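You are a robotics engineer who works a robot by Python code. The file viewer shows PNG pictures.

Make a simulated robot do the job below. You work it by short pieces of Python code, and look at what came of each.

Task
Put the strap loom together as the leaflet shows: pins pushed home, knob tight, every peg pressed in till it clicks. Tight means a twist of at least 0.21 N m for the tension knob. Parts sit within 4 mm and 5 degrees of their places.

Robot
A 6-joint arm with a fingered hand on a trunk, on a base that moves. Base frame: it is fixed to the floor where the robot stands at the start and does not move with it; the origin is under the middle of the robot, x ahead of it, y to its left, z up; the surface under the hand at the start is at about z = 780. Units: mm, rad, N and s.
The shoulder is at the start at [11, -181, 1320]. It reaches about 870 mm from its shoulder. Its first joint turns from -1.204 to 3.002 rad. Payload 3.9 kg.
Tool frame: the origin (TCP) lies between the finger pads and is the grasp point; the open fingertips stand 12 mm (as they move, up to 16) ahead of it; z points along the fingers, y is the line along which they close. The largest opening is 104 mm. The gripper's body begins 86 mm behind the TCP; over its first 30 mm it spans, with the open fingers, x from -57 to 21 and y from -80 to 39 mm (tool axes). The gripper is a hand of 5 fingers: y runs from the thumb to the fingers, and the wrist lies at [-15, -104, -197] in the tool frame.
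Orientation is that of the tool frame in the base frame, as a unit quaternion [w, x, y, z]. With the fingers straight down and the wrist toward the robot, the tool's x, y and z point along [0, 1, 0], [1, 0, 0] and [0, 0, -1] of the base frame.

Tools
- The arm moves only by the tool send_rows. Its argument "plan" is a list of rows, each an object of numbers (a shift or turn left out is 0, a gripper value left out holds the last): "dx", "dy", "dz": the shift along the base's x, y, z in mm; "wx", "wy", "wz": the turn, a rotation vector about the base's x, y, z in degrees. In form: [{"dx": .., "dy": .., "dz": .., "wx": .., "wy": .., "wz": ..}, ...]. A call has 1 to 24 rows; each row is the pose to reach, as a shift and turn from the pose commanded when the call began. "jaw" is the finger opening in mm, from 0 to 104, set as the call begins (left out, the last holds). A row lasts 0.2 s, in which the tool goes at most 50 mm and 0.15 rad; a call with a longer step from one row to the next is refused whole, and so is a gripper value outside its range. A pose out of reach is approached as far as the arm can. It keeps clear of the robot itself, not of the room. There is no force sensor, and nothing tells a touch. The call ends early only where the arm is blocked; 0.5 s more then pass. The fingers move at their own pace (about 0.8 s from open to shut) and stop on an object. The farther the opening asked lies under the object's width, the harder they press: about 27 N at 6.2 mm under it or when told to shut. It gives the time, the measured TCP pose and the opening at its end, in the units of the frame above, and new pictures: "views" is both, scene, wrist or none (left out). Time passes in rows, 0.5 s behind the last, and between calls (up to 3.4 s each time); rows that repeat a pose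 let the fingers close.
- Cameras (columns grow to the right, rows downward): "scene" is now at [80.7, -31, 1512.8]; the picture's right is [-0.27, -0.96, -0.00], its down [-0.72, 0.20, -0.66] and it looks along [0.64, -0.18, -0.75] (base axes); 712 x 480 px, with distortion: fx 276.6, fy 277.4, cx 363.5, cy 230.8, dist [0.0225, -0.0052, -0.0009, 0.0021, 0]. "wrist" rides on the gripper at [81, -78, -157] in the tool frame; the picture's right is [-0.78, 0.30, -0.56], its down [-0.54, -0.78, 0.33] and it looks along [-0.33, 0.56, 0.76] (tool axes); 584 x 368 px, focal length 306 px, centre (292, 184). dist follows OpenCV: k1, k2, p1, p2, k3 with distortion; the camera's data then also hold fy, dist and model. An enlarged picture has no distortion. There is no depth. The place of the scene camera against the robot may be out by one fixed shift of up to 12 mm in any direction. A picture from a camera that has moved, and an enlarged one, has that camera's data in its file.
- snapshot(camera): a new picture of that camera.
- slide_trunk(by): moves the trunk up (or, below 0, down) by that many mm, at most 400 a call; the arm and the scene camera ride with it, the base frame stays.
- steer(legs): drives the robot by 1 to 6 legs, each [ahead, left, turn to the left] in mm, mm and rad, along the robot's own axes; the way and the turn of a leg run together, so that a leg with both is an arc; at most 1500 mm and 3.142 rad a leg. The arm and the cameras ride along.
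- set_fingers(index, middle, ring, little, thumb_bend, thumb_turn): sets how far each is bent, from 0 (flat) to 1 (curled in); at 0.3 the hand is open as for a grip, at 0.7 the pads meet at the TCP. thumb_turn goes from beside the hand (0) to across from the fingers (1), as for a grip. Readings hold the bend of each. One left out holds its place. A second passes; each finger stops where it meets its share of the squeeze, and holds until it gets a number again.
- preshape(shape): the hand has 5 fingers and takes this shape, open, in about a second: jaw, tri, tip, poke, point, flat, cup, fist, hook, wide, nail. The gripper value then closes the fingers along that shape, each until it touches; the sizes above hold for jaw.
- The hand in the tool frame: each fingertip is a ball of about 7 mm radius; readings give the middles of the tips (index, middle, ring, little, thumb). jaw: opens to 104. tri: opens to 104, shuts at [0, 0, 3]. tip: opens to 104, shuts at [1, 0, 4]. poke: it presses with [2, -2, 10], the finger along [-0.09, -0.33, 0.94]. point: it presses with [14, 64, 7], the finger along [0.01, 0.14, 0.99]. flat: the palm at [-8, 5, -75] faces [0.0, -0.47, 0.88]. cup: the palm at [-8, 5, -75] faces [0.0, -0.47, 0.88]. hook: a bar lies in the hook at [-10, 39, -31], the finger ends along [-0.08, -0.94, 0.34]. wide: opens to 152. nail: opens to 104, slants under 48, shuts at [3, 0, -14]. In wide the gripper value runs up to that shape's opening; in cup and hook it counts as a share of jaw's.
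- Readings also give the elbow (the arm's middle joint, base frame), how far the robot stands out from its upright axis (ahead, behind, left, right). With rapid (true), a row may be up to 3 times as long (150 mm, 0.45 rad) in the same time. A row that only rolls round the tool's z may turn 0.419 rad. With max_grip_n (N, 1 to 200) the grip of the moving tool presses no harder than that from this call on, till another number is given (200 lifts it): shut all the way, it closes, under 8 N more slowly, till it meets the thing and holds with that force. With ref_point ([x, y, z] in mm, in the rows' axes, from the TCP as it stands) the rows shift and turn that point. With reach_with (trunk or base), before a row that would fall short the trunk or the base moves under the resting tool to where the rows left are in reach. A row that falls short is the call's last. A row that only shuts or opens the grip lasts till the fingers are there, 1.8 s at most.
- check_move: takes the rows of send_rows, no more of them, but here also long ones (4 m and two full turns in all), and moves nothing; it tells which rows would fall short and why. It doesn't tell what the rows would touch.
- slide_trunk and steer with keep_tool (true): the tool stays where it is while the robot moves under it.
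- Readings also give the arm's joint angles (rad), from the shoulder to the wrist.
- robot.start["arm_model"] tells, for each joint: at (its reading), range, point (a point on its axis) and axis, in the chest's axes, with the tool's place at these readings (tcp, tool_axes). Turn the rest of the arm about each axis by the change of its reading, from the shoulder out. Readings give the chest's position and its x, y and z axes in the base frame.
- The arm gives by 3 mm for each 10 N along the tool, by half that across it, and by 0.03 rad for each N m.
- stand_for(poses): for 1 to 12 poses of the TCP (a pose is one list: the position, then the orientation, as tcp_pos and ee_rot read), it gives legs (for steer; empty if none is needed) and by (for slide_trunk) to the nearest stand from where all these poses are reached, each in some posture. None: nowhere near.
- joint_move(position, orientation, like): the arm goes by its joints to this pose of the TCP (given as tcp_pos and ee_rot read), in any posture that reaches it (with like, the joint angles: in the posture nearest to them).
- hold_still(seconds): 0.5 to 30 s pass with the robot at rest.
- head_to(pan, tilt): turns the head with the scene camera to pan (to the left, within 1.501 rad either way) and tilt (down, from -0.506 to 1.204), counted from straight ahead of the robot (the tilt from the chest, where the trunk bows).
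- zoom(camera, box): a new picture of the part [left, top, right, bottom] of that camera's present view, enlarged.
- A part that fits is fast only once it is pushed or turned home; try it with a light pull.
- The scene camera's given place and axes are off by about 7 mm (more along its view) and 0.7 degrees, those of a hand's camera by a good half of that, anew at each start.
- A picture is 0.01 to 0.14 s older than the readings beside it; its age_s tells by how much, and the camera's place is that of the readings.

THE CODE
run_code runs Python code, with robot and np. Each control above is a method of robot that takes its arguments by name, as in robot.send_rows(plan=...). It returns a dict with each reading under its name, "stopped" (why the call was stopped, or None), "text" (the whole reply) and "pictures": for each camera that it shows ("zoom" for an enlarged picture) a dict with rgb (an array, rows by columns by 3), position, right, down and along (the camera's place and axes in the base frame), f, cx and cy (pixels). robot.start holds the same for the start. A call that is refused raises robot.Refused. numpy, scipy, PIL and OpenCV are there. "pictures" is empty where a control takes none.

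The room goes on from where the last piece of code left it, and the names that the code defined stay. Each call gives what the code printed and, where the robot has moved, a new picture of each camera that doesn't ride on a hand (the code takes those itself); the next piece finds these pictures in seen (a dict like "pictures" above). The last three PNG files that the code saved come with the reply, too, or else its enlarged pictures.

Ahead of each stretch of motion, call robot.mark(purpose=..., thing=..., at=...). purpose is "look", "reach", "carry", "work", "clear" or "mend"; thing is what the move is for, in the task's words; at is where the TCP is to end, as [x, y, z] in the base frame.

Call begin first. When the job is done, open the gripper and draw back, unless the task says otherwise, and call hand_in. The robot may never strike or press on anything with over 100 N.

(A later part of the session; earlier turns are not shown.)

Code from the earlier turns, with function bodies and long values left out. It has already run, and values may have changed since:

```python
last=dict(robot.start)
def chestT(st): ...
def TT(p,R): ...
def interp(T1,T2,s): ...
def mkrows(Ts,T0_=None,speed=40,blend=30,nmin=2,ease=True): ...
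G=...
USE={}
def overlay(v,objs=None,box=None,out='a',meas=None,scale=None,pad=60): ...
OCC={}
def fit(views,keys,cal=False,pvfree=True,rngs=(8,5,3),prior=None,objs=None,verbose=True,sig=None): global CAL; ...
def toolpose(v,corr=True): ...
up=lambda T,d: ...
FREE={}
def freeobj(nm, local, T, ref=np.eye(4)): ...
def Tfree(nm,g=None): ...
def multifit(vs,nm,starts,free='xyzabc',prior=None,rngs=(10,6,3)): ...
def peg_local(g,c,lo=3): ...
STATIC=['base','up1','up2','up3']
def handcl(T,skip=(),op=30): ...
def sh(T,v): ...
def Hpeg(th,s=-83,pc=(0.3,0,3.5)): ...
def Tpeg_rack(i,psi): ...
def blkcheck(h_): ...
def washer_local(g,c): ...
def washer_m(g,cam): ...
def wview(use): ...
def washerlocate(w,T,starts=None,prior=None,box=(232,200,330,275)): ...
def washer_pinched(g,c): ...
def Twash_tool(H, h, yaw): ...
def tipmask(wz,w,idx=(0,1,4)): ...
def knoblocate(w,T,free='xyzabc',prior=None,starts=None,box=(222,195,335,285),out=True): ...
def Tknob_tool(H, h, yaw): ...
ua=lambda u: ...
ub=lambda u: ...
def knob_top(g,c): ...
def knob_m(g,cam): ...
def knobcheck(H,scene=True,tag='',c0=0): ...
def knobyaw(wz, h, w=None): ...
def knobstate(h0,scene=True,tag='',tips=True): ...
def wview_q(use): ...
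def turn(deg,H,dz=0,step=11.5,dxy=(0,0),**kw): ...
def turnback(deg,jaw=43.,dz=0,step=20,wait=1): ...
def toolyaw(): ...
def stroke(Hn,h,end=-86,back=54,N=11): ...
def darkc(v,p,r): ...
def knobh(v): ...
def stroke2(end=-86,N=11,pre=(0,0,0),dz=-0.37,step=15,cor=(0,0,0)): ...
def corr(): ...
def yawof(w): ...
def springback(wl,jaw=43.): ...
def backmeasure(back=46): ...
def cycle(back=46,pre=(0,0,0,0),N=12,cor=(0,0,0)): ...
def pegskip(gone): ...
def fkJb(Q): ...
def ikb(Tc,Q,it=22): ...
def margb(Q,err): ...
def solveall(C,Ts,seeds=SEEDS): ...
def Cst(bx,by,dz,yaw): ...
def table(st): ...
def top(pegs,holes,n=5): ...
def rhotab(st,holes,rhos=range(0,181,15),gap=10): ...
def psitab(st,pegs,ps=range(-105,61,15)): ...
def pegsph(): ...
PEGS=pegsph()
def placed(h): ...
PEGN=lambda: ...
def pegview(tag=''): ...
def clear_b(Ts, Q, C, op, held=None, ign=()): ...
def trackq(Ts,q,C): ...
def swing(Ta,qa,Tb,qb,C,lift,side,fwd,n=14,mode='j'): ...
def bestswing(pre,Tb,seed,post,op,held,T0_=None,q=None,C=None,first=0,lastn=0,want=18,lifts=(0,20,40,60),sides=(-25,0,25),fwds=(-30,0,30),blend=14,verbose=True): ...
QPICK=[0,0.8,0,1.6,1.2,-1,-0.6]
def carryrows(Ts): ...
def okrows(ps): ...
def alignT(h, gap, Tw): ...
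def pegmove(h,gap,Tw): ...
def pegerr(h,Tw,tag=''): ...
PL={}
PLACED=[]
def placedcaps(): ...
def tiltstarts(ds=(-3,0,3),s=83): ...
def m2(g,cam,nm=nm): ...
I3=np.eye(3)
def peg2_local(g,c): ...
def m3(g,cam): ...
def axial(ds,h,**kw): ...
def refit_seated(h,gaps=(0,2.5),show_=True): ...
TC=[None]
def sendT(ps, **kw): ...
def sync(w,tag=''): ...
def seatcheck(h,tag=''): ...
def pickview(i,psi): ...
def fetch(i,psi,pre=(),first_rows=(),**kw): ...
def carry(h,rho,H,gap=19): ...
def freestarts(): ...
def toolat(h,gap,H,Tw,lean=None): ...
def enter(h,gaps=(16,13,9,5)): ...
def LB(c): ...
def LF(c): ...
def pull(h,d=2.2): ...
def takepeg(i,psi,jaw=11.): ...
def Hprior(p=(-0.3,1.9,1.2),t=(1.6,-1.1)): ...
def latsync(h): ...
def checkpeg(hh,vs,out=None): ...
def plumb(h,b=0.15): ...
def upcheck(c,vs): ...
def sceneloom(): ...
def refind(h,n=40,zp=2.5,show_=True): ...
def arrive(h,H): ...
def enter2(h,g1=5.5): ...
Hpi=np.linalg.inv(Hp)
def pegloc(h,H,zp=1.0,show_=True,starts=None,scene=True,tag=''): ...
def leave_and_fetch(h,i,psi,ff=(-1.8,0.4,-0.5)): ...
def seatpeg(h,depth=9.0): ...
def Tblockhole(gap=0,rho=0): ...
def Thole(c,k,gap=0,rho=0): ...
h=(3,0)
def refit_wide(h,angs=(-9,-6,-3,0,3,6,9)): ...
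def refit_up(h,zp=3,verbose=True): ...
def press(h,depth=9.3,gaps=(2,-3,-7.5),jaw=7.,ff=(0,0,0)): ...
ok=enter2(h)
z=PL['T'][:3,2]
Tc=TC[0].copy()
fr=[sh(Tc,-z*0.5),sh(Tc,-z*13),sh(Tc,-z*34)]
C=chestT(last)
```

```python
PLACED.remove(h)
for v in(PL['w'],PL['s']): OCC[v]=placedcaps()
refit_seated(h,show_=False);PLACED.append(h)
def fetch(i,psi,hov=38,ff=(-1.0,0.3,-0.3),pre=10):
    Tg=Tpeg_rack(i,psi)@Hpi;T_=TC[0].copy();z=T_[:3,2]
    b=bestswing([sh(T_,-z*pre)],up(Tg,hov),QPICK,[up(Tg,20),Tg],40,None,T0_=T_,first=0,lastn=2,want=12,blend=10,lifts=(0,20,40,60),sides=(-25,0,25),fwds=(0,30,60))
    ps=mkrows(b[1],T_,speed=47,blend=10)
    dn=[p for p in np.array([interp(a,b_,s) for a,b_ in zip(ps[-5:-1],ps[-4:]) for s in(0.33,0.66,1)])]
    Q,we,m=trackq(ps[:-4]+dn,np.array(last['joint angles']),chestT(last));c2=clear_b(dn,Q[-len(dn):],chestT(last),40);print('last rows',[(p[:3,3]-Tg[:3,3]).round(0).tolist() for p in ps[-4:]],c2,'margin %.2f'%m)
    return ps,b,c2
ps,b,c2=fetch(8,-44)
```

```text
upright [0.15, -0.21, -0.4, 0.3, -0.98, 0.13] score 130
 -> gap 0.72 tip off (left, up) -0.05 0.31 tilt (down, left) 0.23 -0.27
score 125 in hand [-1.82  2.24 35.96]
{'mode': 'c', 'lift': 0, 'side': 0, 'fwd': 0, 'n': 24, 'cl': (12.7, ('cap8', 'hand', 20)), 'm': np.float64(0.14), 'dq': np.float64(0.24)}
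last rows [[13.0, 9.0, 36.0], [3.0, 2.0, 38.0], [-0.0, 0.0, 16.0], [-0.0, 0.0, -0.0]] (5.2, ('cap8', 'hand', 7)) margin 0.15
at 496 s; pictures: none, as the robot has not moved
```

```python
def runfetch(ps,i,psi,ff=(-1.0,0.3,-0.3)):
    assert okrows(ps);robot.mark(purpose='reach',thing='peg',at=[float(v) for v in ps[-1][:3,3].round()])
    sendT([sh(p,-np.array(ff)*min(1,(j+1)/(len(ps)-4))) for j,p in enumerate(ps)]);w,Hn=pickview(i,psi);overlay(w,out='a',scale=0.7);return w,Hn
w,Hn=runfetch(ps,8,-44);s_=sceneloom()
USE[w]=USE[w]+['blockP'];OCC[w]=placedcaps();upcheck(3,[w,s_]);upcheck(2,[w,s_])
for hh in[(3,0),(2,0)]: checkpeg(hh,[w,s_],'b' if hh==(3,0) else None)
```

```text
t 500.8 tcp [506.8, -490.9, 879.7] rot [-0.003, 0.374, 0.927, 0.002] open 41.7 q [-0.248, 1.178, 0.0, 1.567, 1.639, -0.806, -0.789] stopped None
peg in hand [1.83 2.36 1.12] wanted [0.1  1.52 2.94] [-0.38 -0.06 -0.41  0.03  0.09  0.03]
 landed off [-0.33 -1.52 -2.13] [0.42 0.22 0.16]
a box (608, 0, 1637, 1091) scale 0.700
upright 3 [0.16, -0.21, -0.42, 0.22, -1.0] score 175
upright 2 [-0.68, -0.02, -0.39, 0.18, -0.9] score 65
(3, 0) score 146 gap -0.03 tip off (left, up) 0.02 0.16 tilt (down, left) -0.07 -0.11
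b box (1152, 129, 1414, 294) scale 2.000
(2, 0) score 94 gap -0.87 tip off (left, up) -0.04 -0.05 tilt (down, left) 0.52 0.12
at 501 s; pictures: scene, a.png, b.png
```

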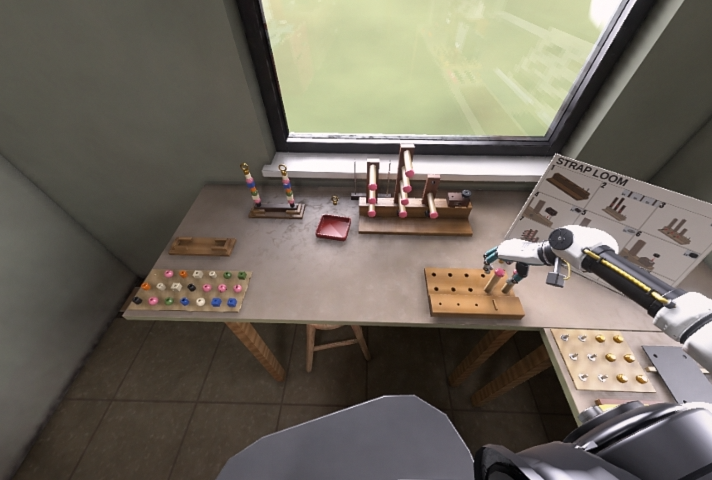

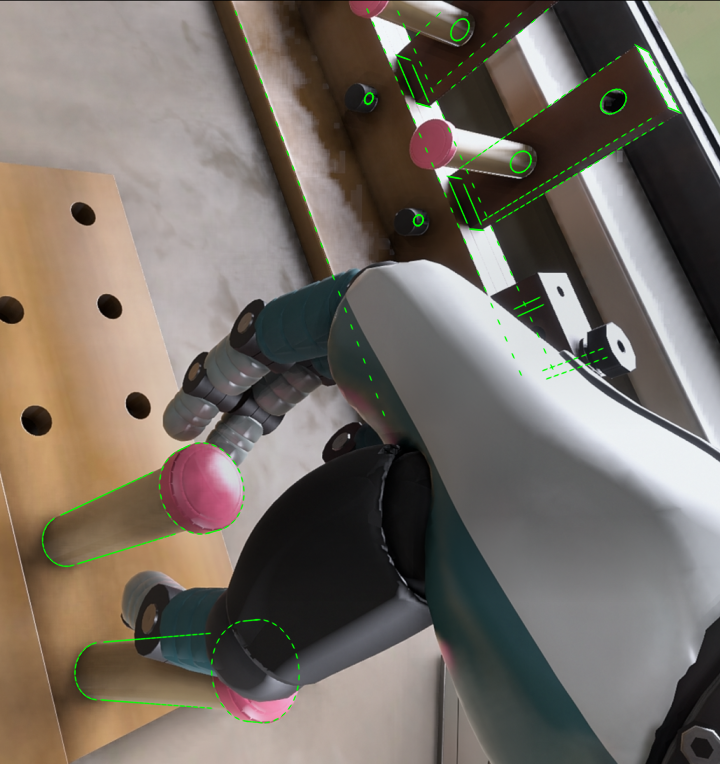

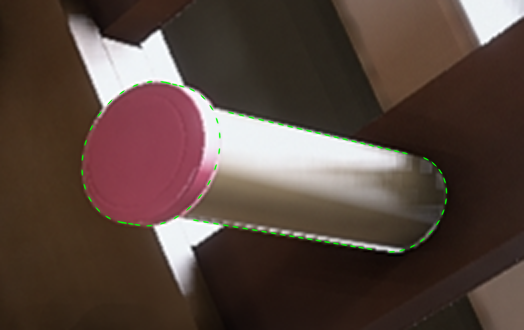

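```python
Hp=Hpeg(0,pc=(0.2,1.9,3.2));Hpi=np.linalg.inv(Hp)
h=(3,1);QINS=[0.3,0.2,0,1.2,-1.1,-0.8,-2.7];H9=Hprior((0.0,2.0,2.2),(-0.8,-1.2))
print(solveall(chestT(last),[Thole(3,1,g_,34)@np.linalg.inv(H9) for g_ in(-13,20,40)])[0])
Tg=Tpeg_rack(8,-44)@Hpi;Tg[2,3]-=0.5
sendT([Tg]);takepeg(8,-44)
carry(h,34,H9,gap=21);arrive(h,H9)
```

```text
[0.229 0.262 0.262]
t 501.9 tcp [505.4, -489.6, 881.1] rot [-0.002, 0.374, 0.928, -0.001] open 41.7 q [-0.253, 1.178, 0.0, 1.581, 1.62, -0.803, -0.77] stopped None
t 503.7 tcp [505.3, -489.7, 880.9] rot [-0.002, 0.374, 0.928, -0.001] open 12.3 q [-0.253, 1.178, 0.0, 1.581, 1.621, -0.801, -0.771] stopped None
[[8.9, 12.6, 4.3], [-9.3, 9.6, 3.4], [-0.1, -14.2, 2.6]] [0.65, 0.68, 1.0, 1.0, 0.64, 1.0]
{'mode': 'j', 'lift': 60, 'side': 25, 'fwd': 30, 'n': 27, 'cl': (5.2, ('cap9', 'hand', 1)), 'm': np.float64(0.18), 'dq': np.float64(0.13)}
end q [ 0.36  0.14  0.    0.97 -1.2  -0.77 -2.64] margin 0.18 (18.8, ('pc(3, 0)', 'hand', 1))
Traceback (most recent call last):
  File "code301", line 6, in <module>
    carry(h,34,H9,gap=21);arrive(h,H9)
    ~~~~~^^^^^^^^^^^^^^^^
  File "code257", line 6, in carry
    assert b[2]['cl'][0]>8 and okrows(ps)
           ^^^^^^^^^^^^^^^^^^^^^^^^^^^^^^
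AssertionError
at 504 s; pictures: scene
```

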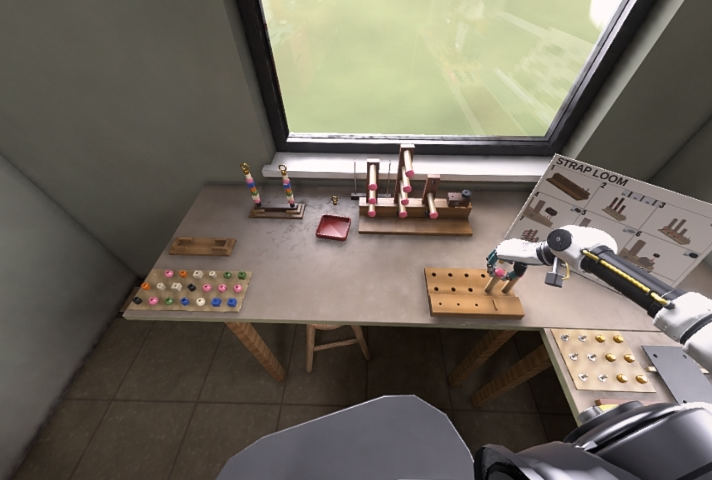

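```python
w=wview_q(PEGN()+STATIC);tipmask(w,w);nm='f'+w;ks=freeobj(nm,peg_local,Tpeg_rack(8,-44));USE[w]=[nm]
multifit([w],nm,[[0,0,0,a,b_,0] for a in(-1.5,0,1.5) for b_ in(-1.5,0,1.5)],'xyzab',prior={'x':.2,'y':.2,'z':.5},rngs=(6,4,3));overlay(w,out='a',pad=60,scale=2)
Hn=np.linalg.inv(toolpose(w))@Tfree(nm);print('in hand',(Hn@[0,0,-83,1])[:3].round(2),np.degrees(Hn[:2,2]).round(2));sync(w)
def plancarry(h,rho,H,gap,away,**kw):
    Tpre=Thole(*h,gap,rho);z=Tpre[:3,2];Tpre=Tpre@np.linalg.inv(H);Tc=TC[0];T21=up(Tc,19)
    b=bestswing([up(Tc,24),sh(Tc,away)],sh(Tpre,-z*16),QINS,[Tpre],14,PEGS,T0_=T21,first=1,lastn=2,want=16,**kw)
    ps=[up(Tc,7),T21]+mkrows(b[1],T21,speed=47,blend=14)
    Q,we,m=trackq(ps,np.array(last['joint angles']),chestT(last));print('end q',Q[-1].round(2),'margin %.2f'%m,clear_b(ps[-2:],Q[-2:],chestT(last),14,PEGS,ign=['post1','post2','post3','block']))
    return ps,b
ps,b=plancarry(h,34,H9,21,[28,22,36],lifts=(20,40,60,80),sides=(-25,0,25),fwds=(-30,0,30))
```

```text
a box (609, 581, 1015, 874) scale 2.000
in hand [0.55 1.39 2.45] [-0.57 -0.09]
 landed off [0.42 0.43 0.05] [-0.03  0.26  0.12]
{'mode': 'j', 'lift': 80, 'side': 0, 'fwd': 0, 'n': 28, 'cl': (18.0, ('eye', 'held', 4)), 'm': np.float64(0.2), 'dq': np.float64(0.16)}
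end q [ 0.36  0.14  0.    0.97 -1.2  -0.77 -2.64] margin 0.19 (18.8, ('pc(3, 0)', 'hand', 1))
at 504 s; pictures: a.png
```

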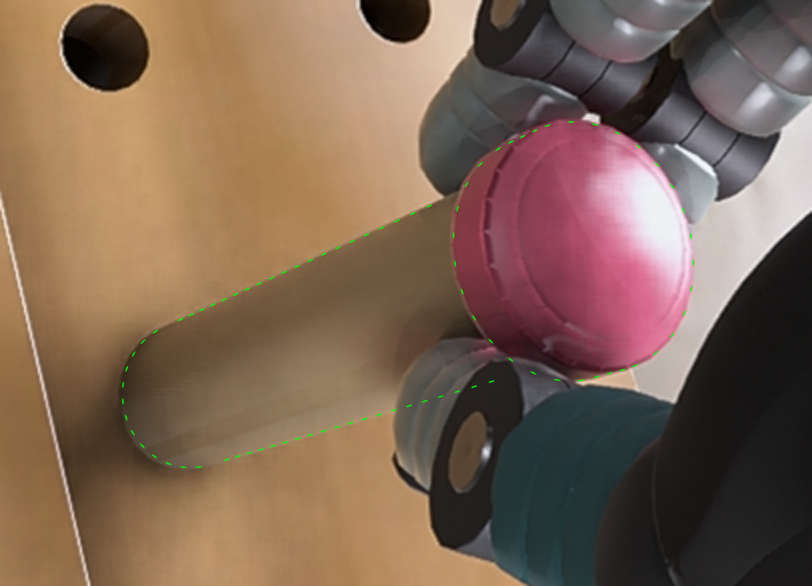

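```python
for T in ps[::3]: print(T[:3,3].round(0),T[:3,2].round(2))
Tpre_=ps[-1];Ta=b[1][1];zz=Thole(*h)[:3,2]
alt=[]
for l in(10,20,30,45):
  for s in(-20,0,20):
    for f in(-30,0,20):
        Ts=b[1][:2]+swing(Ta,None,sh(Tpre_,-zz*16),None,None,l,s,f,mode='c')+[Tpre_];p2=[ps[0],ps[1]]+mkrows(Ts,ps[1],speed=47,blend=14);Q,we,m=trackq(p2,np.array(last['joint angles']),chestT(last))
        alt.append((len(p2),clear_b(p2[3:-2],Q[3:-2],chestT(last),14,PEGS),round(m,2),l,s,f,p2))
alt=[a for a in alt if a[1][0]>=15 and a[2]>0.13];alt.sort(key=lambda a:(a[0],abs(a[3])+abs(a[4])+abs(a[5])));print([a[:6] for a in alt[:3]])
if alt and alt[0][0]<=len(ps): ps=alt[0][6]
assert okrows(ps)
robot.mark(purpose='carry',thing='peg',at=[float(v) for v in (ps[-1][:3,3]+zz*21).round()]);sendT(ps);arrive(h,H9)
```

```text
[ 505. -490.  887.] [-0. -0. -1.]
[ 536. -474.  917.] [ 0.02 -0.03 -1.  ]
[ 564. -527.  927.] [ 0.22 -0.34 -0.92]
[ 586. -565.  940.] [ 0.38 -0.58 -0.72]
[ 604. -582.  953.] [ 0.52 -0.71 -0.47]
[ 621. -576.  964.] [ 0.65 -0.72 -0.23]
[ 640. -547.  970.] [ 0.78 -0.63 -0.05]
[ 662. -498.  969.] [ 0.89 -0.46  0.05]
[ 683. -430.  960.] [ 0.96 -0.26  0.07]
[ 701. -355.  946.] [ 1.   -0.08  0.02]
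[]
t 511.4 tcp [714.5, -352.1, 943.8] rot [-0.184, 0.665, -0.23, 0.687] open 13.0 q [0.351, 0.136, 0.0, 1.0, -1.187, -0.78, -2.667] stopped None
tips [[8.9, 12.7, 4.5], [-8.3, 10.3, 4.2], [0.0, -15.3, 2.4]]
upright [0.22, 0.06, -0.4, 0.37, -0.98, -0.01] score 113
 -> gap 22.69 tip off (left, up) 0.15 4.23 tilt (down, left) -0.98 -0.74
score 108 in hand [2.1  0.   1.51] [ 0.87 -1.19]
a box (605, 591, 1001, 868) scale 2.400
b box (367, 248, 536, 511) scale 2.600
 landed off [-0.95  0.54 -0.17] [0.15 0.42 0.36]
at 511 s; pictures: scene, a.png, b.png
```

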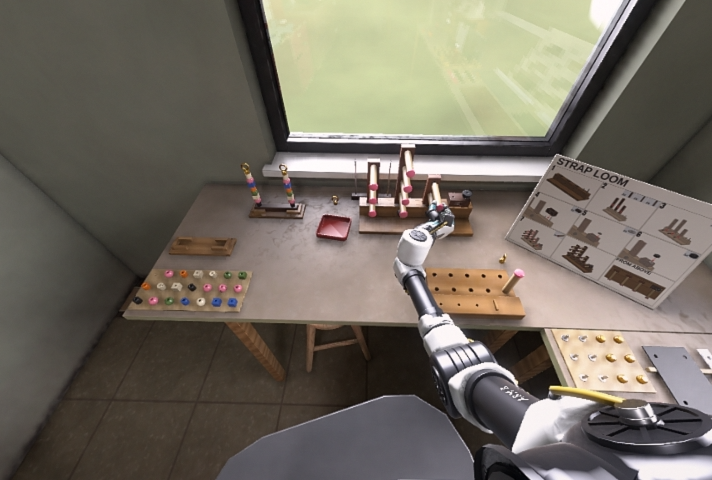

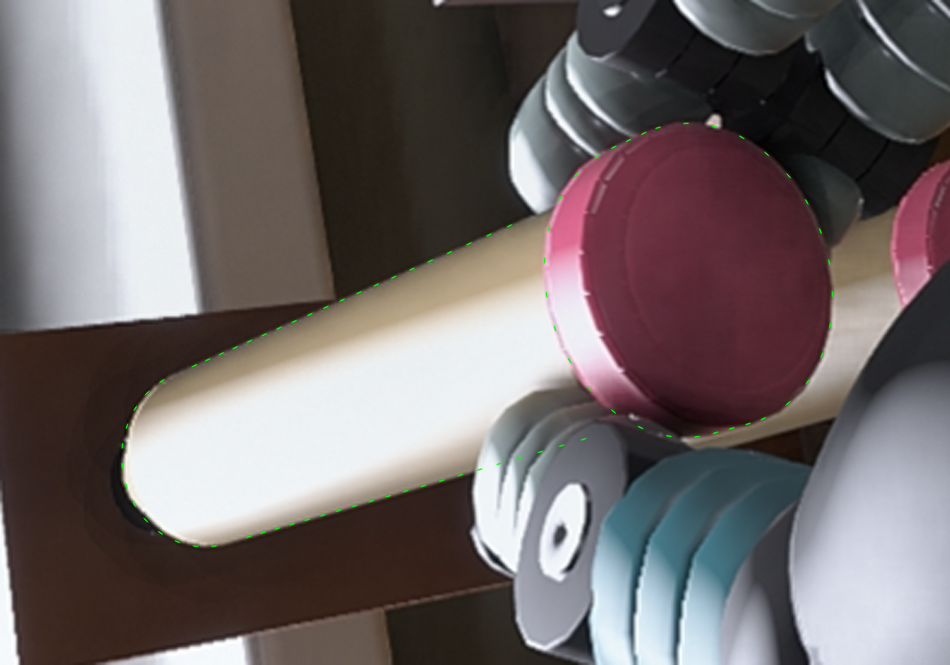

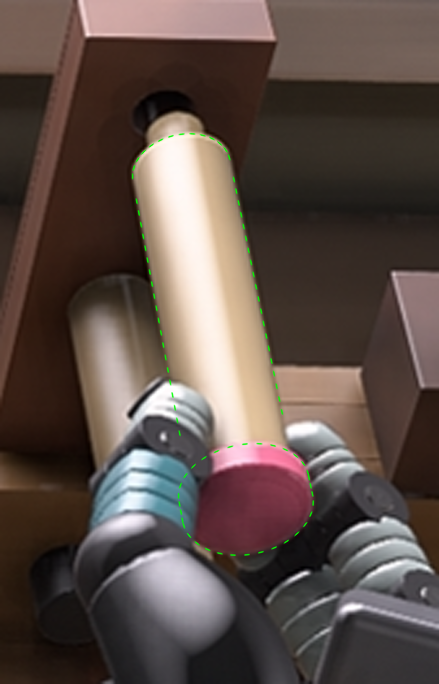

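```python
ok=enter2(h,g1=3.5);print('entered',ok)
```

```text
t 512.9 tcp [736.0, -353.8, 947.6] rot [-0.183, 0.683, -0.23, 0.668] open 14.2 q [0.431, 0.143, 0.0, 0.92, -1.122, -0.768, -2.744] stopped None
tips [[8.9, 12.7, 4.5], [-9.0, 10.3, 3.8], [0.0, -15.3, 2.4]]
upright [0.3, -0.2, -0.0, 0.28, 0.89, 0.17] score 94
 -> gap 6.48 tip off (left, up) 0.04 0.39 tilt (down, left) 0.17 0.06
score 110 in hand [1.8  0.25 0.47] [ 0.76 -1.18]
a box (608, 590, 1005, 867) scale 2.400
b box (360, 228, 532, 479) scale 2.600
hand behind its aim [-2.11  0.42  1.01]
entered True
at 513 s; pictures: scene, a.png, b.png
```

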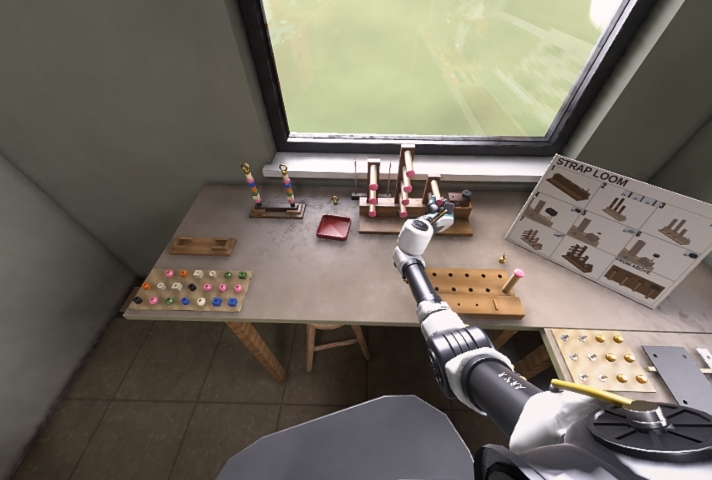

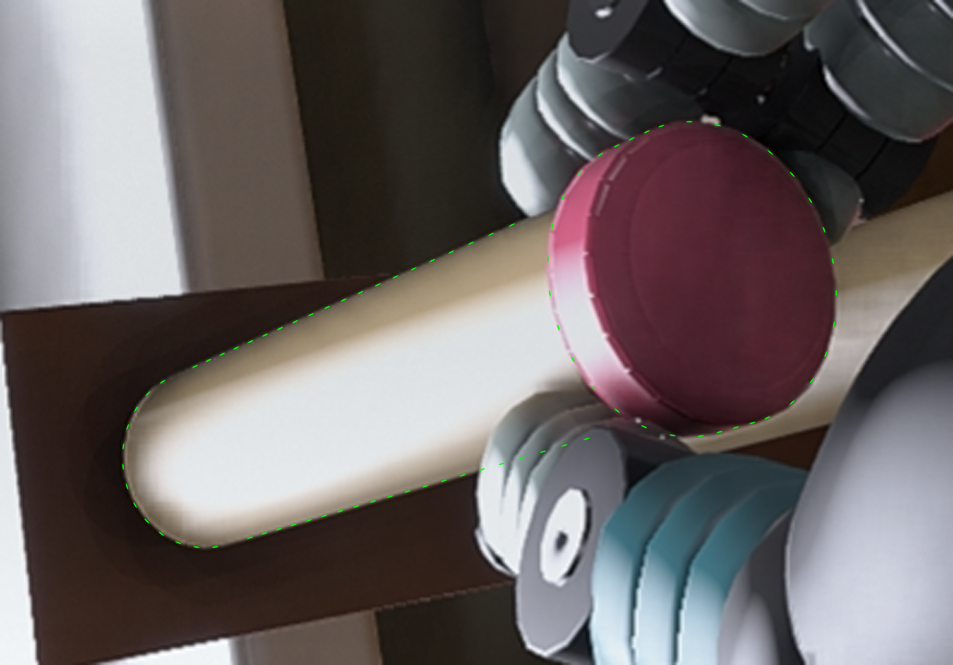

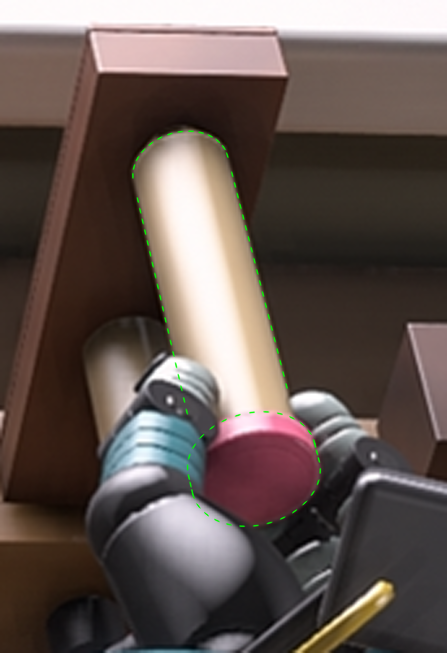

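```python
Tw=PL['T'];Hc=Hpeg(0,pc=(0.2,2.2,2.6));pg=(Tw@[0,0,-83,1])[:3]
Tg=alignT(h,PL['e'][0],Tw)@np.linalg.inv(Hc);Tg[:3,3]+=pg-(alignT(h,PL['e'][0],Tw)@[0,0,-83,1])[:3]
latsync(h);print((np.linalg.inv(TC[0])@Tg)[:3,3].round(2))
sendT([interp(TC[0],Tg,0.5),Tg],jaw=23.)
pegloc(h,np.linalg.inv(TC[0])@Tw,starts=tiltstarts(),zp=3,show_=False);refind(h,zp=3);sync(PL['w'])
```

```text
[ 1.84 -1.78 -3.75]
t 513.9 tcp [736.1, -352.8, 949.1] rot [-0.188, 0.675, -0.227, 0.676] open 20.6 q [0.415, 0.147, 0.0, 0.937, -1.143, -0.756, -2.716] stopped None
tips [[8.6, 17.0, 4.4], [-8.4, 15.2, 3.9], [-0.7, -17.7, 2.3]]
upright [0.38, -0.26, -0.27, 0.27, 0.15, 0.17] score 93
 -> gap 6.31 tip off (left, up) 0.00 0.31 tilt (down, left) 1.92 -0.40
score 113 in hand [ 0.61  1.35 -0.32] [-0.87  0.98]
a box (627, 588, 1013, 858) scale 2.400
b box (362, 229, 533, 479) scale 2.600
 landed off [0.94 0.42 0.64] [ 0.13 -0.09 -0.09]
at 514 s; pictures: scene, a.png, b.png
```

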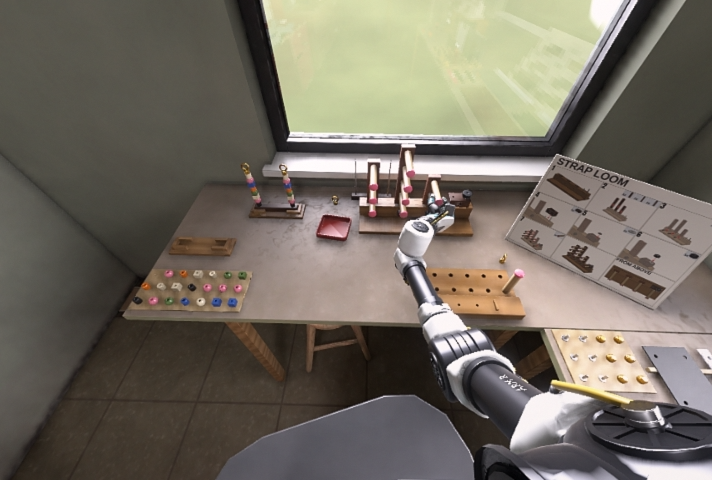

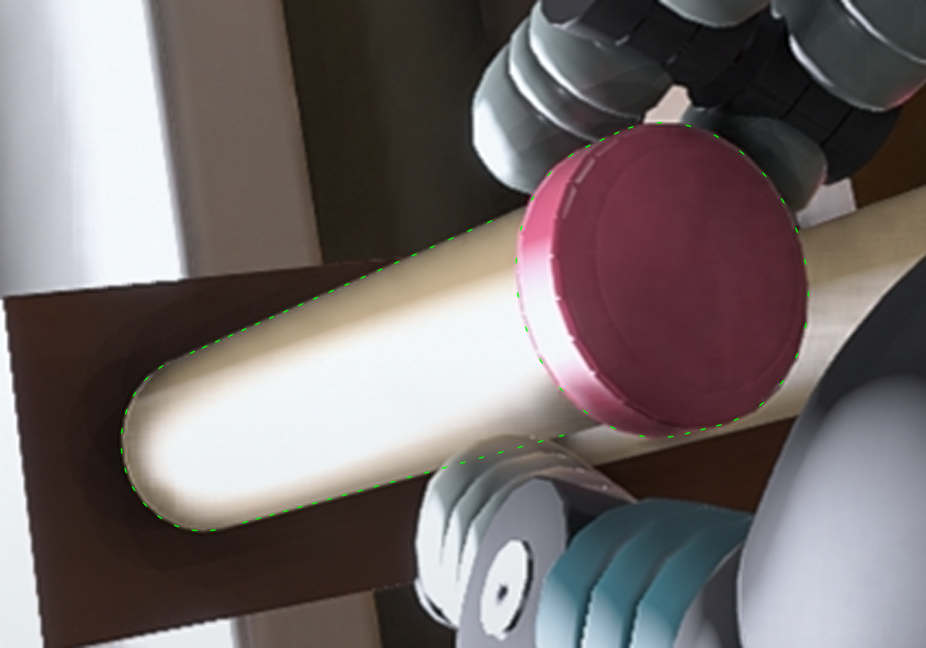

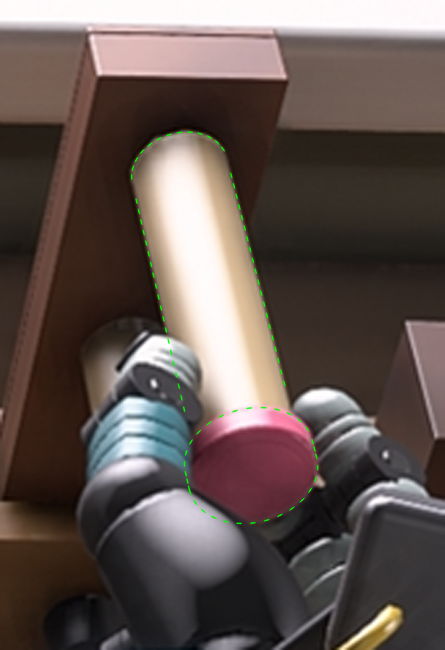

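```python
H=Hpeg(0,pc=(0.8,1.7,0.2));PL['H']=H;PL['T']=TC[0]@H;L=LB(3)
gs=(5,1,-3.5,-7.5,-9.6);ps=[TC[0].copy()]+[sh(toolat(h,g_,H,PL['T'],L),np.array([0,0,1.2])*np.clip((5-g_)/12,0,1)) for g_ in gs];assert okrows(ps)
robot.mark(purpose='work',thing='peg',at=[float(v) for v in toolat(h,0,H,PL['T'],L)[:3,3].round()]);sendT(ps,jaw=7.5);G['up3_b'],G['up3_z']=L
pegloc(h,H@TT([0,0,-1.5],I3),zp=3,show_=False);refit_seated(h,gaps=(0,2.5,5));print('hand behind its aim',(toolpose(PL['w'])[:3,3]-TC[0][:3,3]).round(2))
if PL['e'][0]<0.9 and abs((PL['H']@[0,0,-83,1])[0])<4.2: pull(h,2.2)
```

```text
t 516.0 tcp [745.6, -357.2, 946.2] rot [-0.187, 0.675, -0.227, 0.676] open 11.9 q [0.468, 0.155, 0.0, 0.841, -1.176, -0.731, -2.667] stopped None
tips [[9.0, 13.9, 4.3], [-9.8, 10.4, 3.3], [-0.7, -11.9, 2.4]]
upright [0.43, -0.25, 0.01, 0.3, 1.01, 0.57] score 103
 -> gap 1.64 tip off (left, up) 0.25 0.51 tilt (down, left) 0.30 2.63
score 106 in hand [ 2.39  1.82 -3.62]
a box (625, 574, 1017, 870) scale 2.400
b box (330, 206, 517, 451) scale 2.000
hand behind its aim [-7.87 -1.55 -1.38]
at 516 s; pictures: scene, a.png, b.png
```

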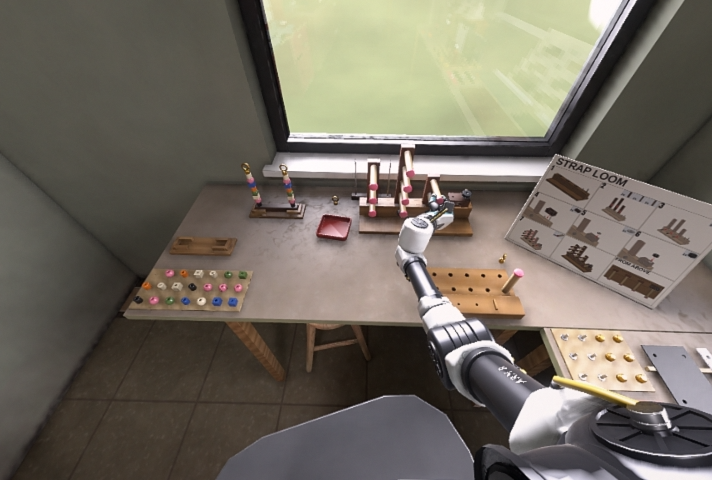

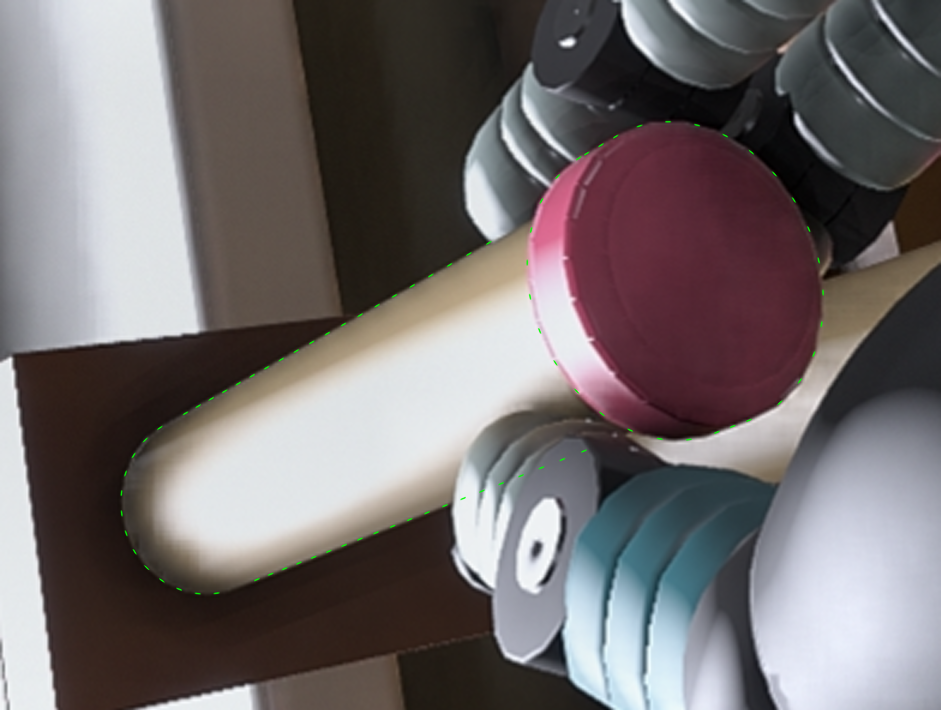

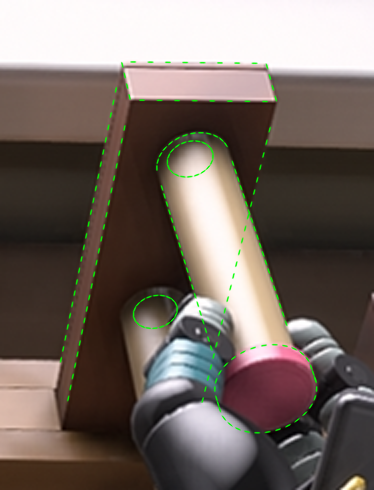

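```python
def capfix(h):
    Tw=PL['T'];return (alignT(h,PL['e'][0],Tw)@[0,0,-80,1])[:3]-(Tw@[0,0,-80,1])[:3]
d=capfix(h);z=Thole(*h)[:3,2];print(d)
Tc=TC[0].copy();sendT([sh(Tc,d*0.7),sh(Tc,d+z*1.5)])
pegloc(h,PL['H'],zp=3,show_=False);refit_seated(h,gaps=(0,2.5));print('hand behind its aim',(toolpose(PL['w'])[:3,3]-TC[0][:3,3]).round(2))
```

```text
[ 0.095  4.013 -1.004]
t 516.8 tcp [746.7, -353.4, 945.8] rot [-0.186, 0.676, -0.228, 0.675] open 11.9 q [0.478, 0.148, 0.0, 0.82, -1.192, -0.735, -2.655] stopped None
tips [[9.0, 13.9, 4.3], [-7.9, 9.7, 3.7], [-0.2, -13.2, 1.6]]
upright [0.49, -0.25, -0.12, 0.28, 0.87, 0.65] score 90
 -> gap 0.97 tip off (left, up) -0.05 0.32 tilt (down, left) 0.25 0.36
score 104 in hand [ 3.69  1.18 -4.28]
a box (617, 574, 1014, 859) scale 2.400
b box (329, 206, 508, 451) scale 2.000
hand behind its aim [-8.29 -1.63 -2.25]
at 517 s; pictures: scene, a.png, b.png
```

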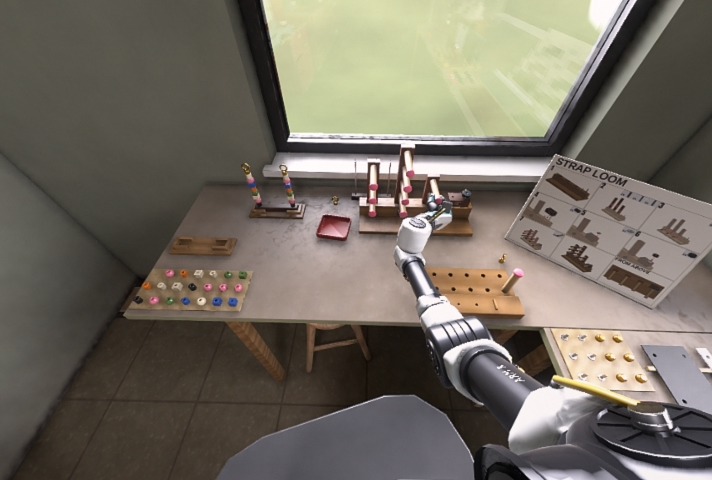

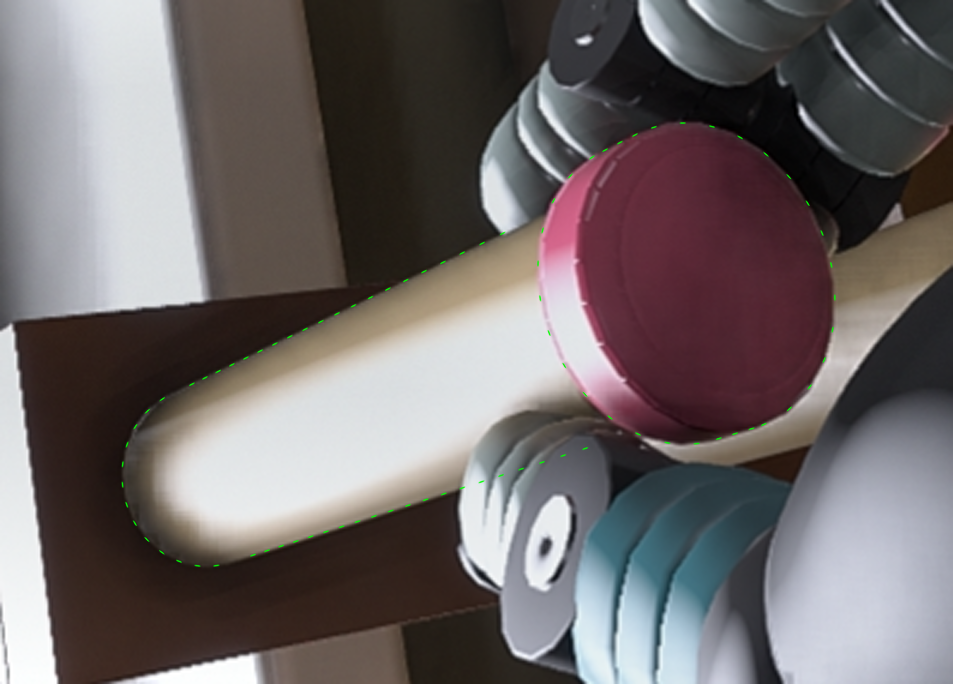

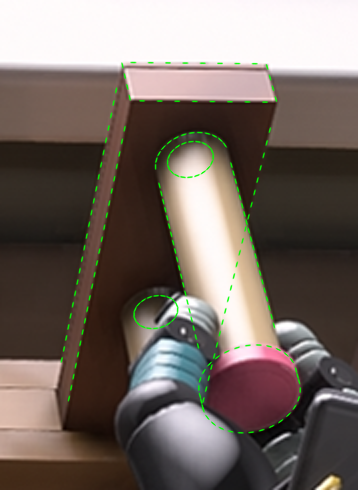

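```python
Tt=toolpose(PL['w']);H=PL['H'].copy();H[:3,3]+=H[:3,2]*1.0;Tw=PL['T'];g_=PL['e'][0]
def transl(gap,L):
    # keep the hand's bearing; put the gripped point on the hole's axis
    Ta=toolat(h,gap,H,Tw,L);T=TC[0].copy();pg=H@[0,0,-80,1];T[:3,3]+=((Ta@pg)-(T@pg))[:3];return T
ps=[transl(g_-1,LB(3)),transl(g_+1.5,LF(3))];Tl=ps[-1]
fr=[sh(Tl,-z*0.0),sh(Tl,-z*13),sh(Tl,-z*39)];assert okrows(ps+fr)
sendT(ps,jaw=11.);print(np.array(last['fingertips'])[[0,1,4]].tolist())
robot.mark(purpose='clear',thing='peg',at=[float(v) for v in fr[-1][:3,3].round()]);sendT(fr,jaw=40.);G['up3_b'],G['up3_z']=LF(3)
pegloc(h,np.linalg.inv(TC[0])@alignT(h,0,Tw),zp=3,show_=False);refit_seated(h,gaps=(0,2));sync(PL['w'])
```

```text
t 517.7 tcp [740.8, -351.1, 941.9] rot [-0.189, 0.676, -0.225, 0.676] open 12.0 q [0.438, 0.147, 0.0, 0.876, -1.183, -0.737, -2.663] stopped None
[[9.8, 15.7, 4.9], [-7.9, 9.7, 3.7], [-0.2, -15.0, 2.6]]
t 519.3 tcp [699.6, -350.7, 943.4] rot [-0.189, 0.675, -0.226, 0.676] open 42.0 q [0.297, 0.131, 0.0, 1.094, -1.121, -0.791, -2.752] stopped None
tips [[8.0, 27.1, 3.9], [-9.5, 26.5, 3.7], [0.5, -27.6, 2.9]]
upright [0.47, 0.11, -0.26, 0.37, -1.16, 0.05] score 99
 -> gap 0.07 tip off (left, up) -0.18 -0.05 tilt (down, left) 0.48 -0.26
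score 145 in hand [ 4.29  1.25 38.83]
a box (553, 624, 896, 872) scale 2.400
b box (331, 212, 510, 462) scale 2.000
 landed off [-1.55 -0.49 -0.28] [ 0.01 -0.13 -0.08]
at 519 s; pictures: scene, a.png, b.png
```

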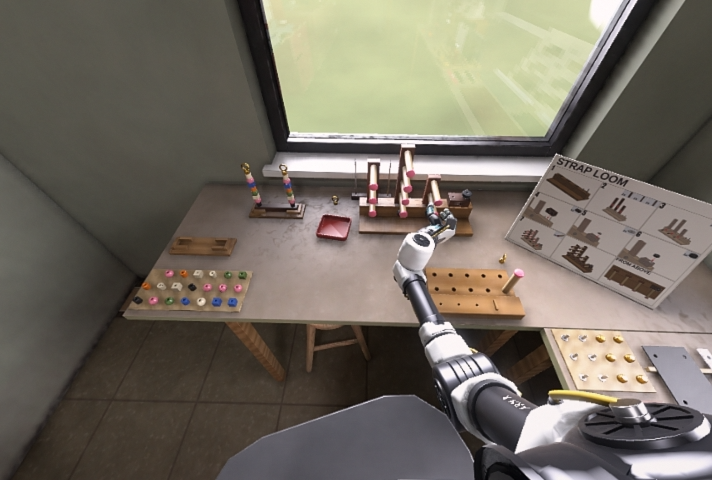

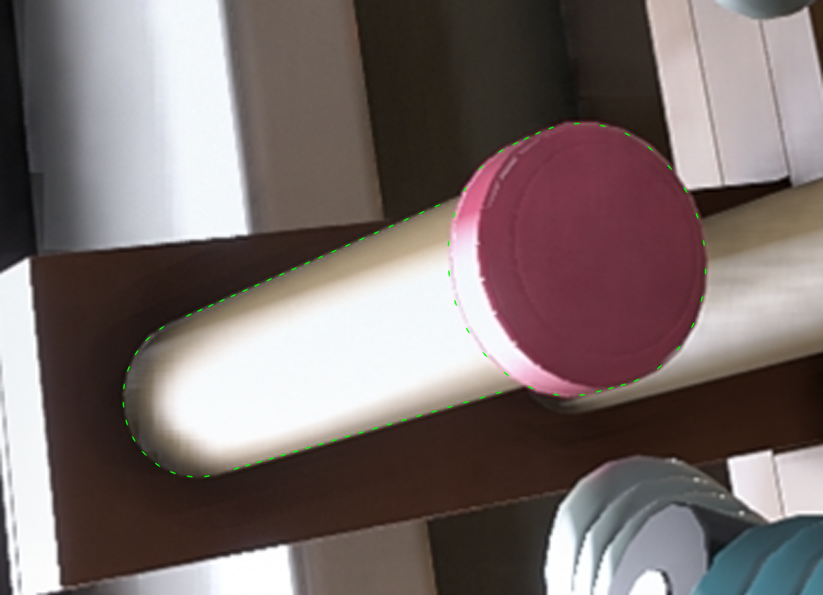

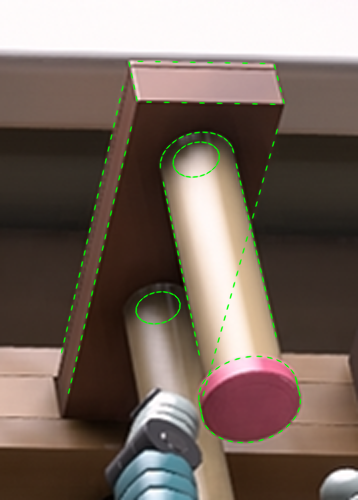

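```python
PLACED.append(h);placed(h);C=chestT(last);H10=Hprior((0.3,1.5,2.4),(0,-1.0))
rr=list(range(40,81,8))+list(range(120,171,10));print(rr)
for g_ in(-11,20,40):
    m,Q=solveall(C,[Thole(0,0,g_,r)@np.linalg.inv(H10) for r in rr]);print('  ',g_,' '.join('     .     ' if x<0 else '%2d %+3d %+3d,'%(x*100,round(q[4]*10),round(q[6]*10)) for x,q in zip(m,Q)))
Hp=Hpeg(0,pc=(-0.2,2.0,3.2));Hpi=np.linalg.inv(Hp)
ps,b,c2=fetch(9,-32,hov=42)
for T in ps[::3]: print(T[:3,3].round(0),T[:3,2].round(2))
```

```text
[40, 48, 56, 64, 72, 80, 120, 130, 140, 150, 160, 170]
   -11 11 -15 -20, 10 -13 -22, 10  -9 -24, 12  -6 -26, 16  -3 -28,  8  +0 -29,  4 +12 +29, 14 +15 +28,  4 +18 +25,      .           .           .     
   20 15 -13 -23, 15 -10 -24, 16  -8 -25, 17  -5 -26, 20  -3 -27, 14  +0 -28,      .       2 +15 +30, 16 +18 +28, 13 +21 +26,      .           .     
   40 18 -12 -23, 17 -10 -24, 18  -7 -25, 20  -5 -26, 22  -3 -27, 18  -1 -28,      .           .      11 +18 +29, 17 +21 +27, 12 +23 +26,      .     
{'mode': 'c', 'lift': 0, 'side': 0, 'fwd': 0, 'n': 26, 'cl': (18.4, ('cap9', 'hand', 23)), 'm': np.float64(0.18), 'dq': np.float64(0.2)}
last rows [[11.0, 11.0, 43.0], [2.0, 2.0, 42.0], [-0.0, 0.0, 16.0], [-0.0, 0.0, -0.0]] (3.4, ('cap9', 'hand', 8)) margin 0.18
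[ 689. -352.  943.] [ 1.   -0.07 -0.02]
[ 665. -376.  941.] [ 0.94 -0.33 -0.07]
[ 640. -401.  938.] [ 0.81 -0.55 -0.2 ]
[ 614. -427.  935.] [ 0.63 -0.68 -0.38]
[ 589. -453.  932.] [ 0.42 -0.7  -0.58]
[ 564. -479.  930.] [ 0.23 -0.59 -0.77]
[ 538. -504.  927.] [ 0.08 -0.39 -0.92]
[ 513. -530.  924.] [ 0.01 -0.12 -0.99]
[ 502. -541.  881.] [ 0.  0. -1.]
at 519 s; pictures: none, as the robot has not moved
```

```python
assert okrows(ps);robot.mark(purpose='reach',thing='peg',at=[float(v) for v in ps[-1][:3,3].round()])
sendT([sh(p,np.array([0.5,0.7,0.8])*min(1,(j+1)/(len(ps)-4))) for j,p in enumerate(ps)],jaw=48.);w,Hn=pickview(9,-32);overlay(w,out='a',scale=0.7)
s_=sceneloom();USE[w]=USE[w]+['blockP'];OCC[w]=placedcaps();upcheck(3,[w,s_])
for hh in[(3,0),(3,1)]: checkpeg(hh,[w,s_],'b' if hh==(3,1) else None)
```

```text
t 525.3 tcp [501.7, -540.9, 881.7] rot [-0.001, 0.275, 0.961, 0.0] open 48.2 q [-0.059, 1.134, 0.0, 1.29, 1.773, -1.101, -1.22] stopped None
peg in hand [0.25 1.8  2.61] wanted [-0.5   1.92  2.64] [ 0.45 -1.16  0.53 -0.17 -0.13  0.04]
 landed off [ 0.2  -1.   -0.83] [0.02 0.03 0.06]
a box (608, 0, 1682, 871) scale 0.700
upright 3 [0.43, 0.04, -0.38, 0.15, -1.15] score 124
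(3, 0) score 127 gap -0.09 tip off (left, up) -0.06 -0.01 tilt (down, left) 0.08 -0.10
(3, 1) score 133 gap -0.35 tip off (left, up) -0.19 -0.09 tilt (down, left) 0.24 0.00
b box (1331, 42, 1600, 266) scale 2.000
at 525 s; pictures: scene, a.png, b.png
```

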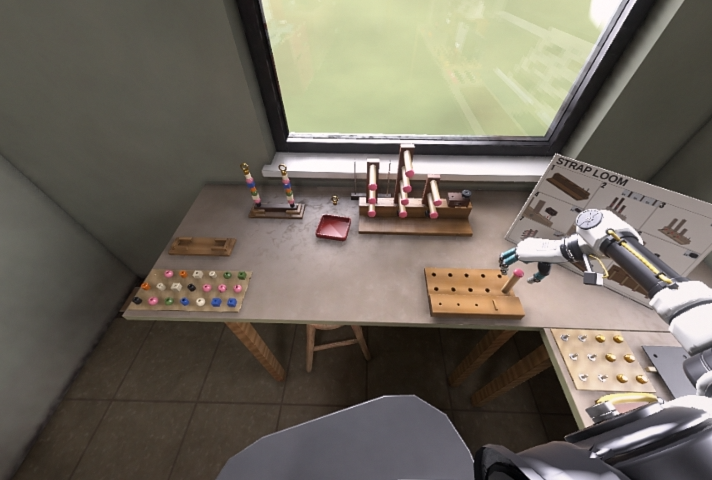

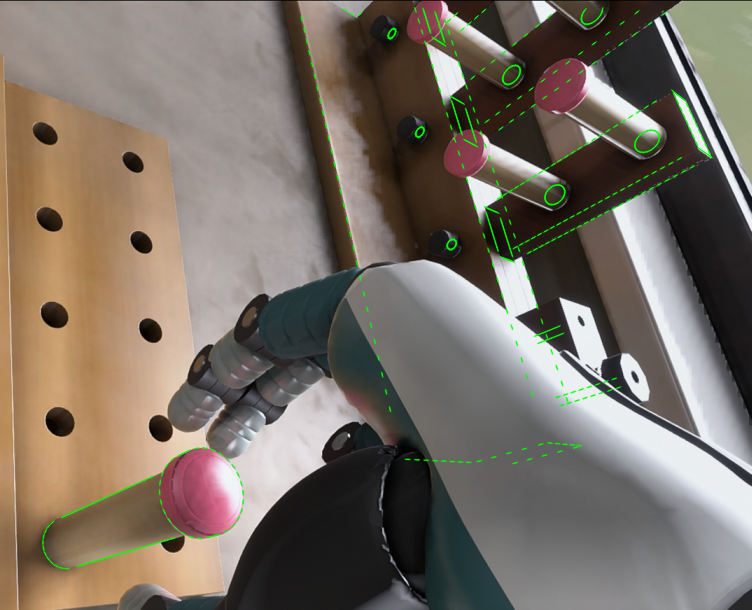

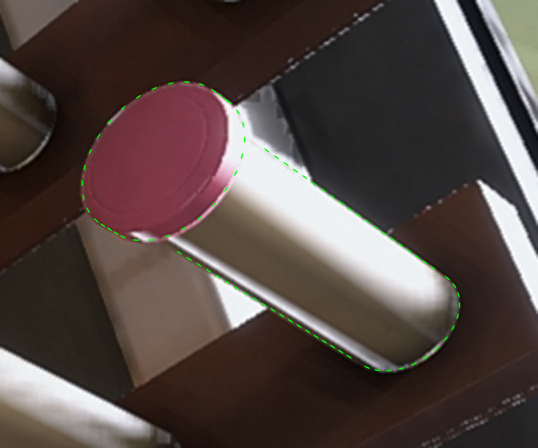

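```python
takepeg(9,-32);h=(0,0);QINS=[0.4,0.4,0,0.8,-0.4,-0.6,-2.7];H10=Hprior((0.0,1.4,2.2),(-0.3,-1.0))
ps,b=plancarry(h,70,H10,21,[6,10,38],lifts=(0,20,40,60),sides=(0,25,50),fwds=(-30,0,30))
for T in ps[::3]: print(T[:3,3].round(0),T[:3,2].round(2))
assert b[2]['cl'][0]>12 and okrows(ps)
robot.mark(purpose='carry',thing='peg',at=[float(v) for v in (ps[-1][:3,3]+Thole(*h)[:3,2]*21).round()]);sendT(ps);arrive(h,H10)
w,s_=PL['w'],PL['s'];kb=[f'blockP_{x}' for x in 'xyzabc'];g_old={k:G[k] for k in kb}
fit([w,s_],kb+FREE['f'+w][2][:5],rngs=(4,3),prior={k:(G[k],0.3) for k in kb});print({k:round(G[k]-g_old[k],2) for k in kb});refit_up(h);sync(w)
overlay(w,['blockP','f'+w],out='c',pad=30,scale=1.8)
```

```text
t 527.0 tcp [503.2, -539.0, 880.2] rot [-0.001, 0.276, 0.961, -0.001] open 14.4 q [-0.063, 1.136, 0.0, 1.295, 1.773, -1.098, -1.218] stopped None
[[8.8, 13.8, 3.7], [-9.1, 11.4, 3.1], [-0.1, -12.6, 2.2]] [0.65, 0.67, 0.99, 1.0, 0.64, 1.0]
{'mode': 'c', 'lift': 20, 'side': 0, 'fwd': 0, 'n': 22, 'cl': (16.8, ('eye', 'held', 6)), 'm': np.float64(0.2), 'dq': np.float64(0.15)}
end q [ 0.28  0.35  0.    0.98 -0.36 -0.48 -2.7 ] margin 0.20 (11.6, ('beam', 'held', 1))
[ 502. -541.  888.] [ 0.  0. -1.]
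[ 514. -528.  920.] [ 0.02 -0.06 -1.  ]
[ 542. -517.  921.] [ 0.16 -0.31 -0.94]
[ 569. -505.  918.] [ 0.34 -0.49 -0.8 ]
[ 596. -494.  912.] [ 0.55 -0.56 -0.62]
[ 623. -483.  902.] [ 0.75 -0.52 -0.41]
[ 650. -471.  888.] [ 0.9  -0.38 -0.21]
[ 678. -460.  870.] [ 0.99 -0.15 -0.05]
t 532.5 tcp [702.0, -452.8, 864.7] rot [-0.379, 0.574, -0.429, 0.586] open 14.5 q [0.274, 0.347, 0.0, 1.005, -0.353, -0.504, -2.714] stopped None
tips [[8.6, 12.8, 4.1], [-8.5, 11.3, 2.9], [0.4, -14.1, 1.4]]
 -> gap 18.93 tip off (left, up) 3.34 0.11 tilt (down, left) 0.93 0.61
score 101 in hand [1.14 0.88 2.23] [-0.87 -0.57]
a box (617, 591, 1002, 867) scale 2.400
b box (514, 378, 694, 630) scale 2.600
 landed off [2.24 3.07 0.78] [-0.04  0.33  0.22]
blockP_x=-0.42(0.12) blockP_y=-0.76(0.20) blockP_z=0.20(0.13) blockP_a=-0.15(0.18) blockP_b=-0.13(0.16) blockP_c=-0.53(0.22) fW229_x=0.20(0.12) fW229_y=0.10(0.16) fW229_z=0.06(0.30) fW229_a=-0.43(0.13) fW229_b=-0.57(0.12)
  W229 217 med 0.37 in 0.85 [ 0.386  0.699  0.097  0.097 -0.029  0.05 ]
  S229 470 med 0.22 in 0.92 [ 0.022 -0.363  0.004 -0.035 -0.012 -0.023]
{'blockP_x': -0.02, 'blockP_y': -0.01, 'blockP_z': 0.02, 'blockP_a': 0.24, 'blockP_b': 0.04, 'blockP_c': -0.08}
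 -> gap 18.92 tip off (left, up) 3.34 0.21 tilt (down, left) 1.17 0.69
 landed off [ 0.03  0.06 -0.04] [ 0.01 -0.   -0.  ]
c box (490, 611, 983, 948) scale 1.800
at 533 s; pictures: scene, a.png, b.png, c.png
```

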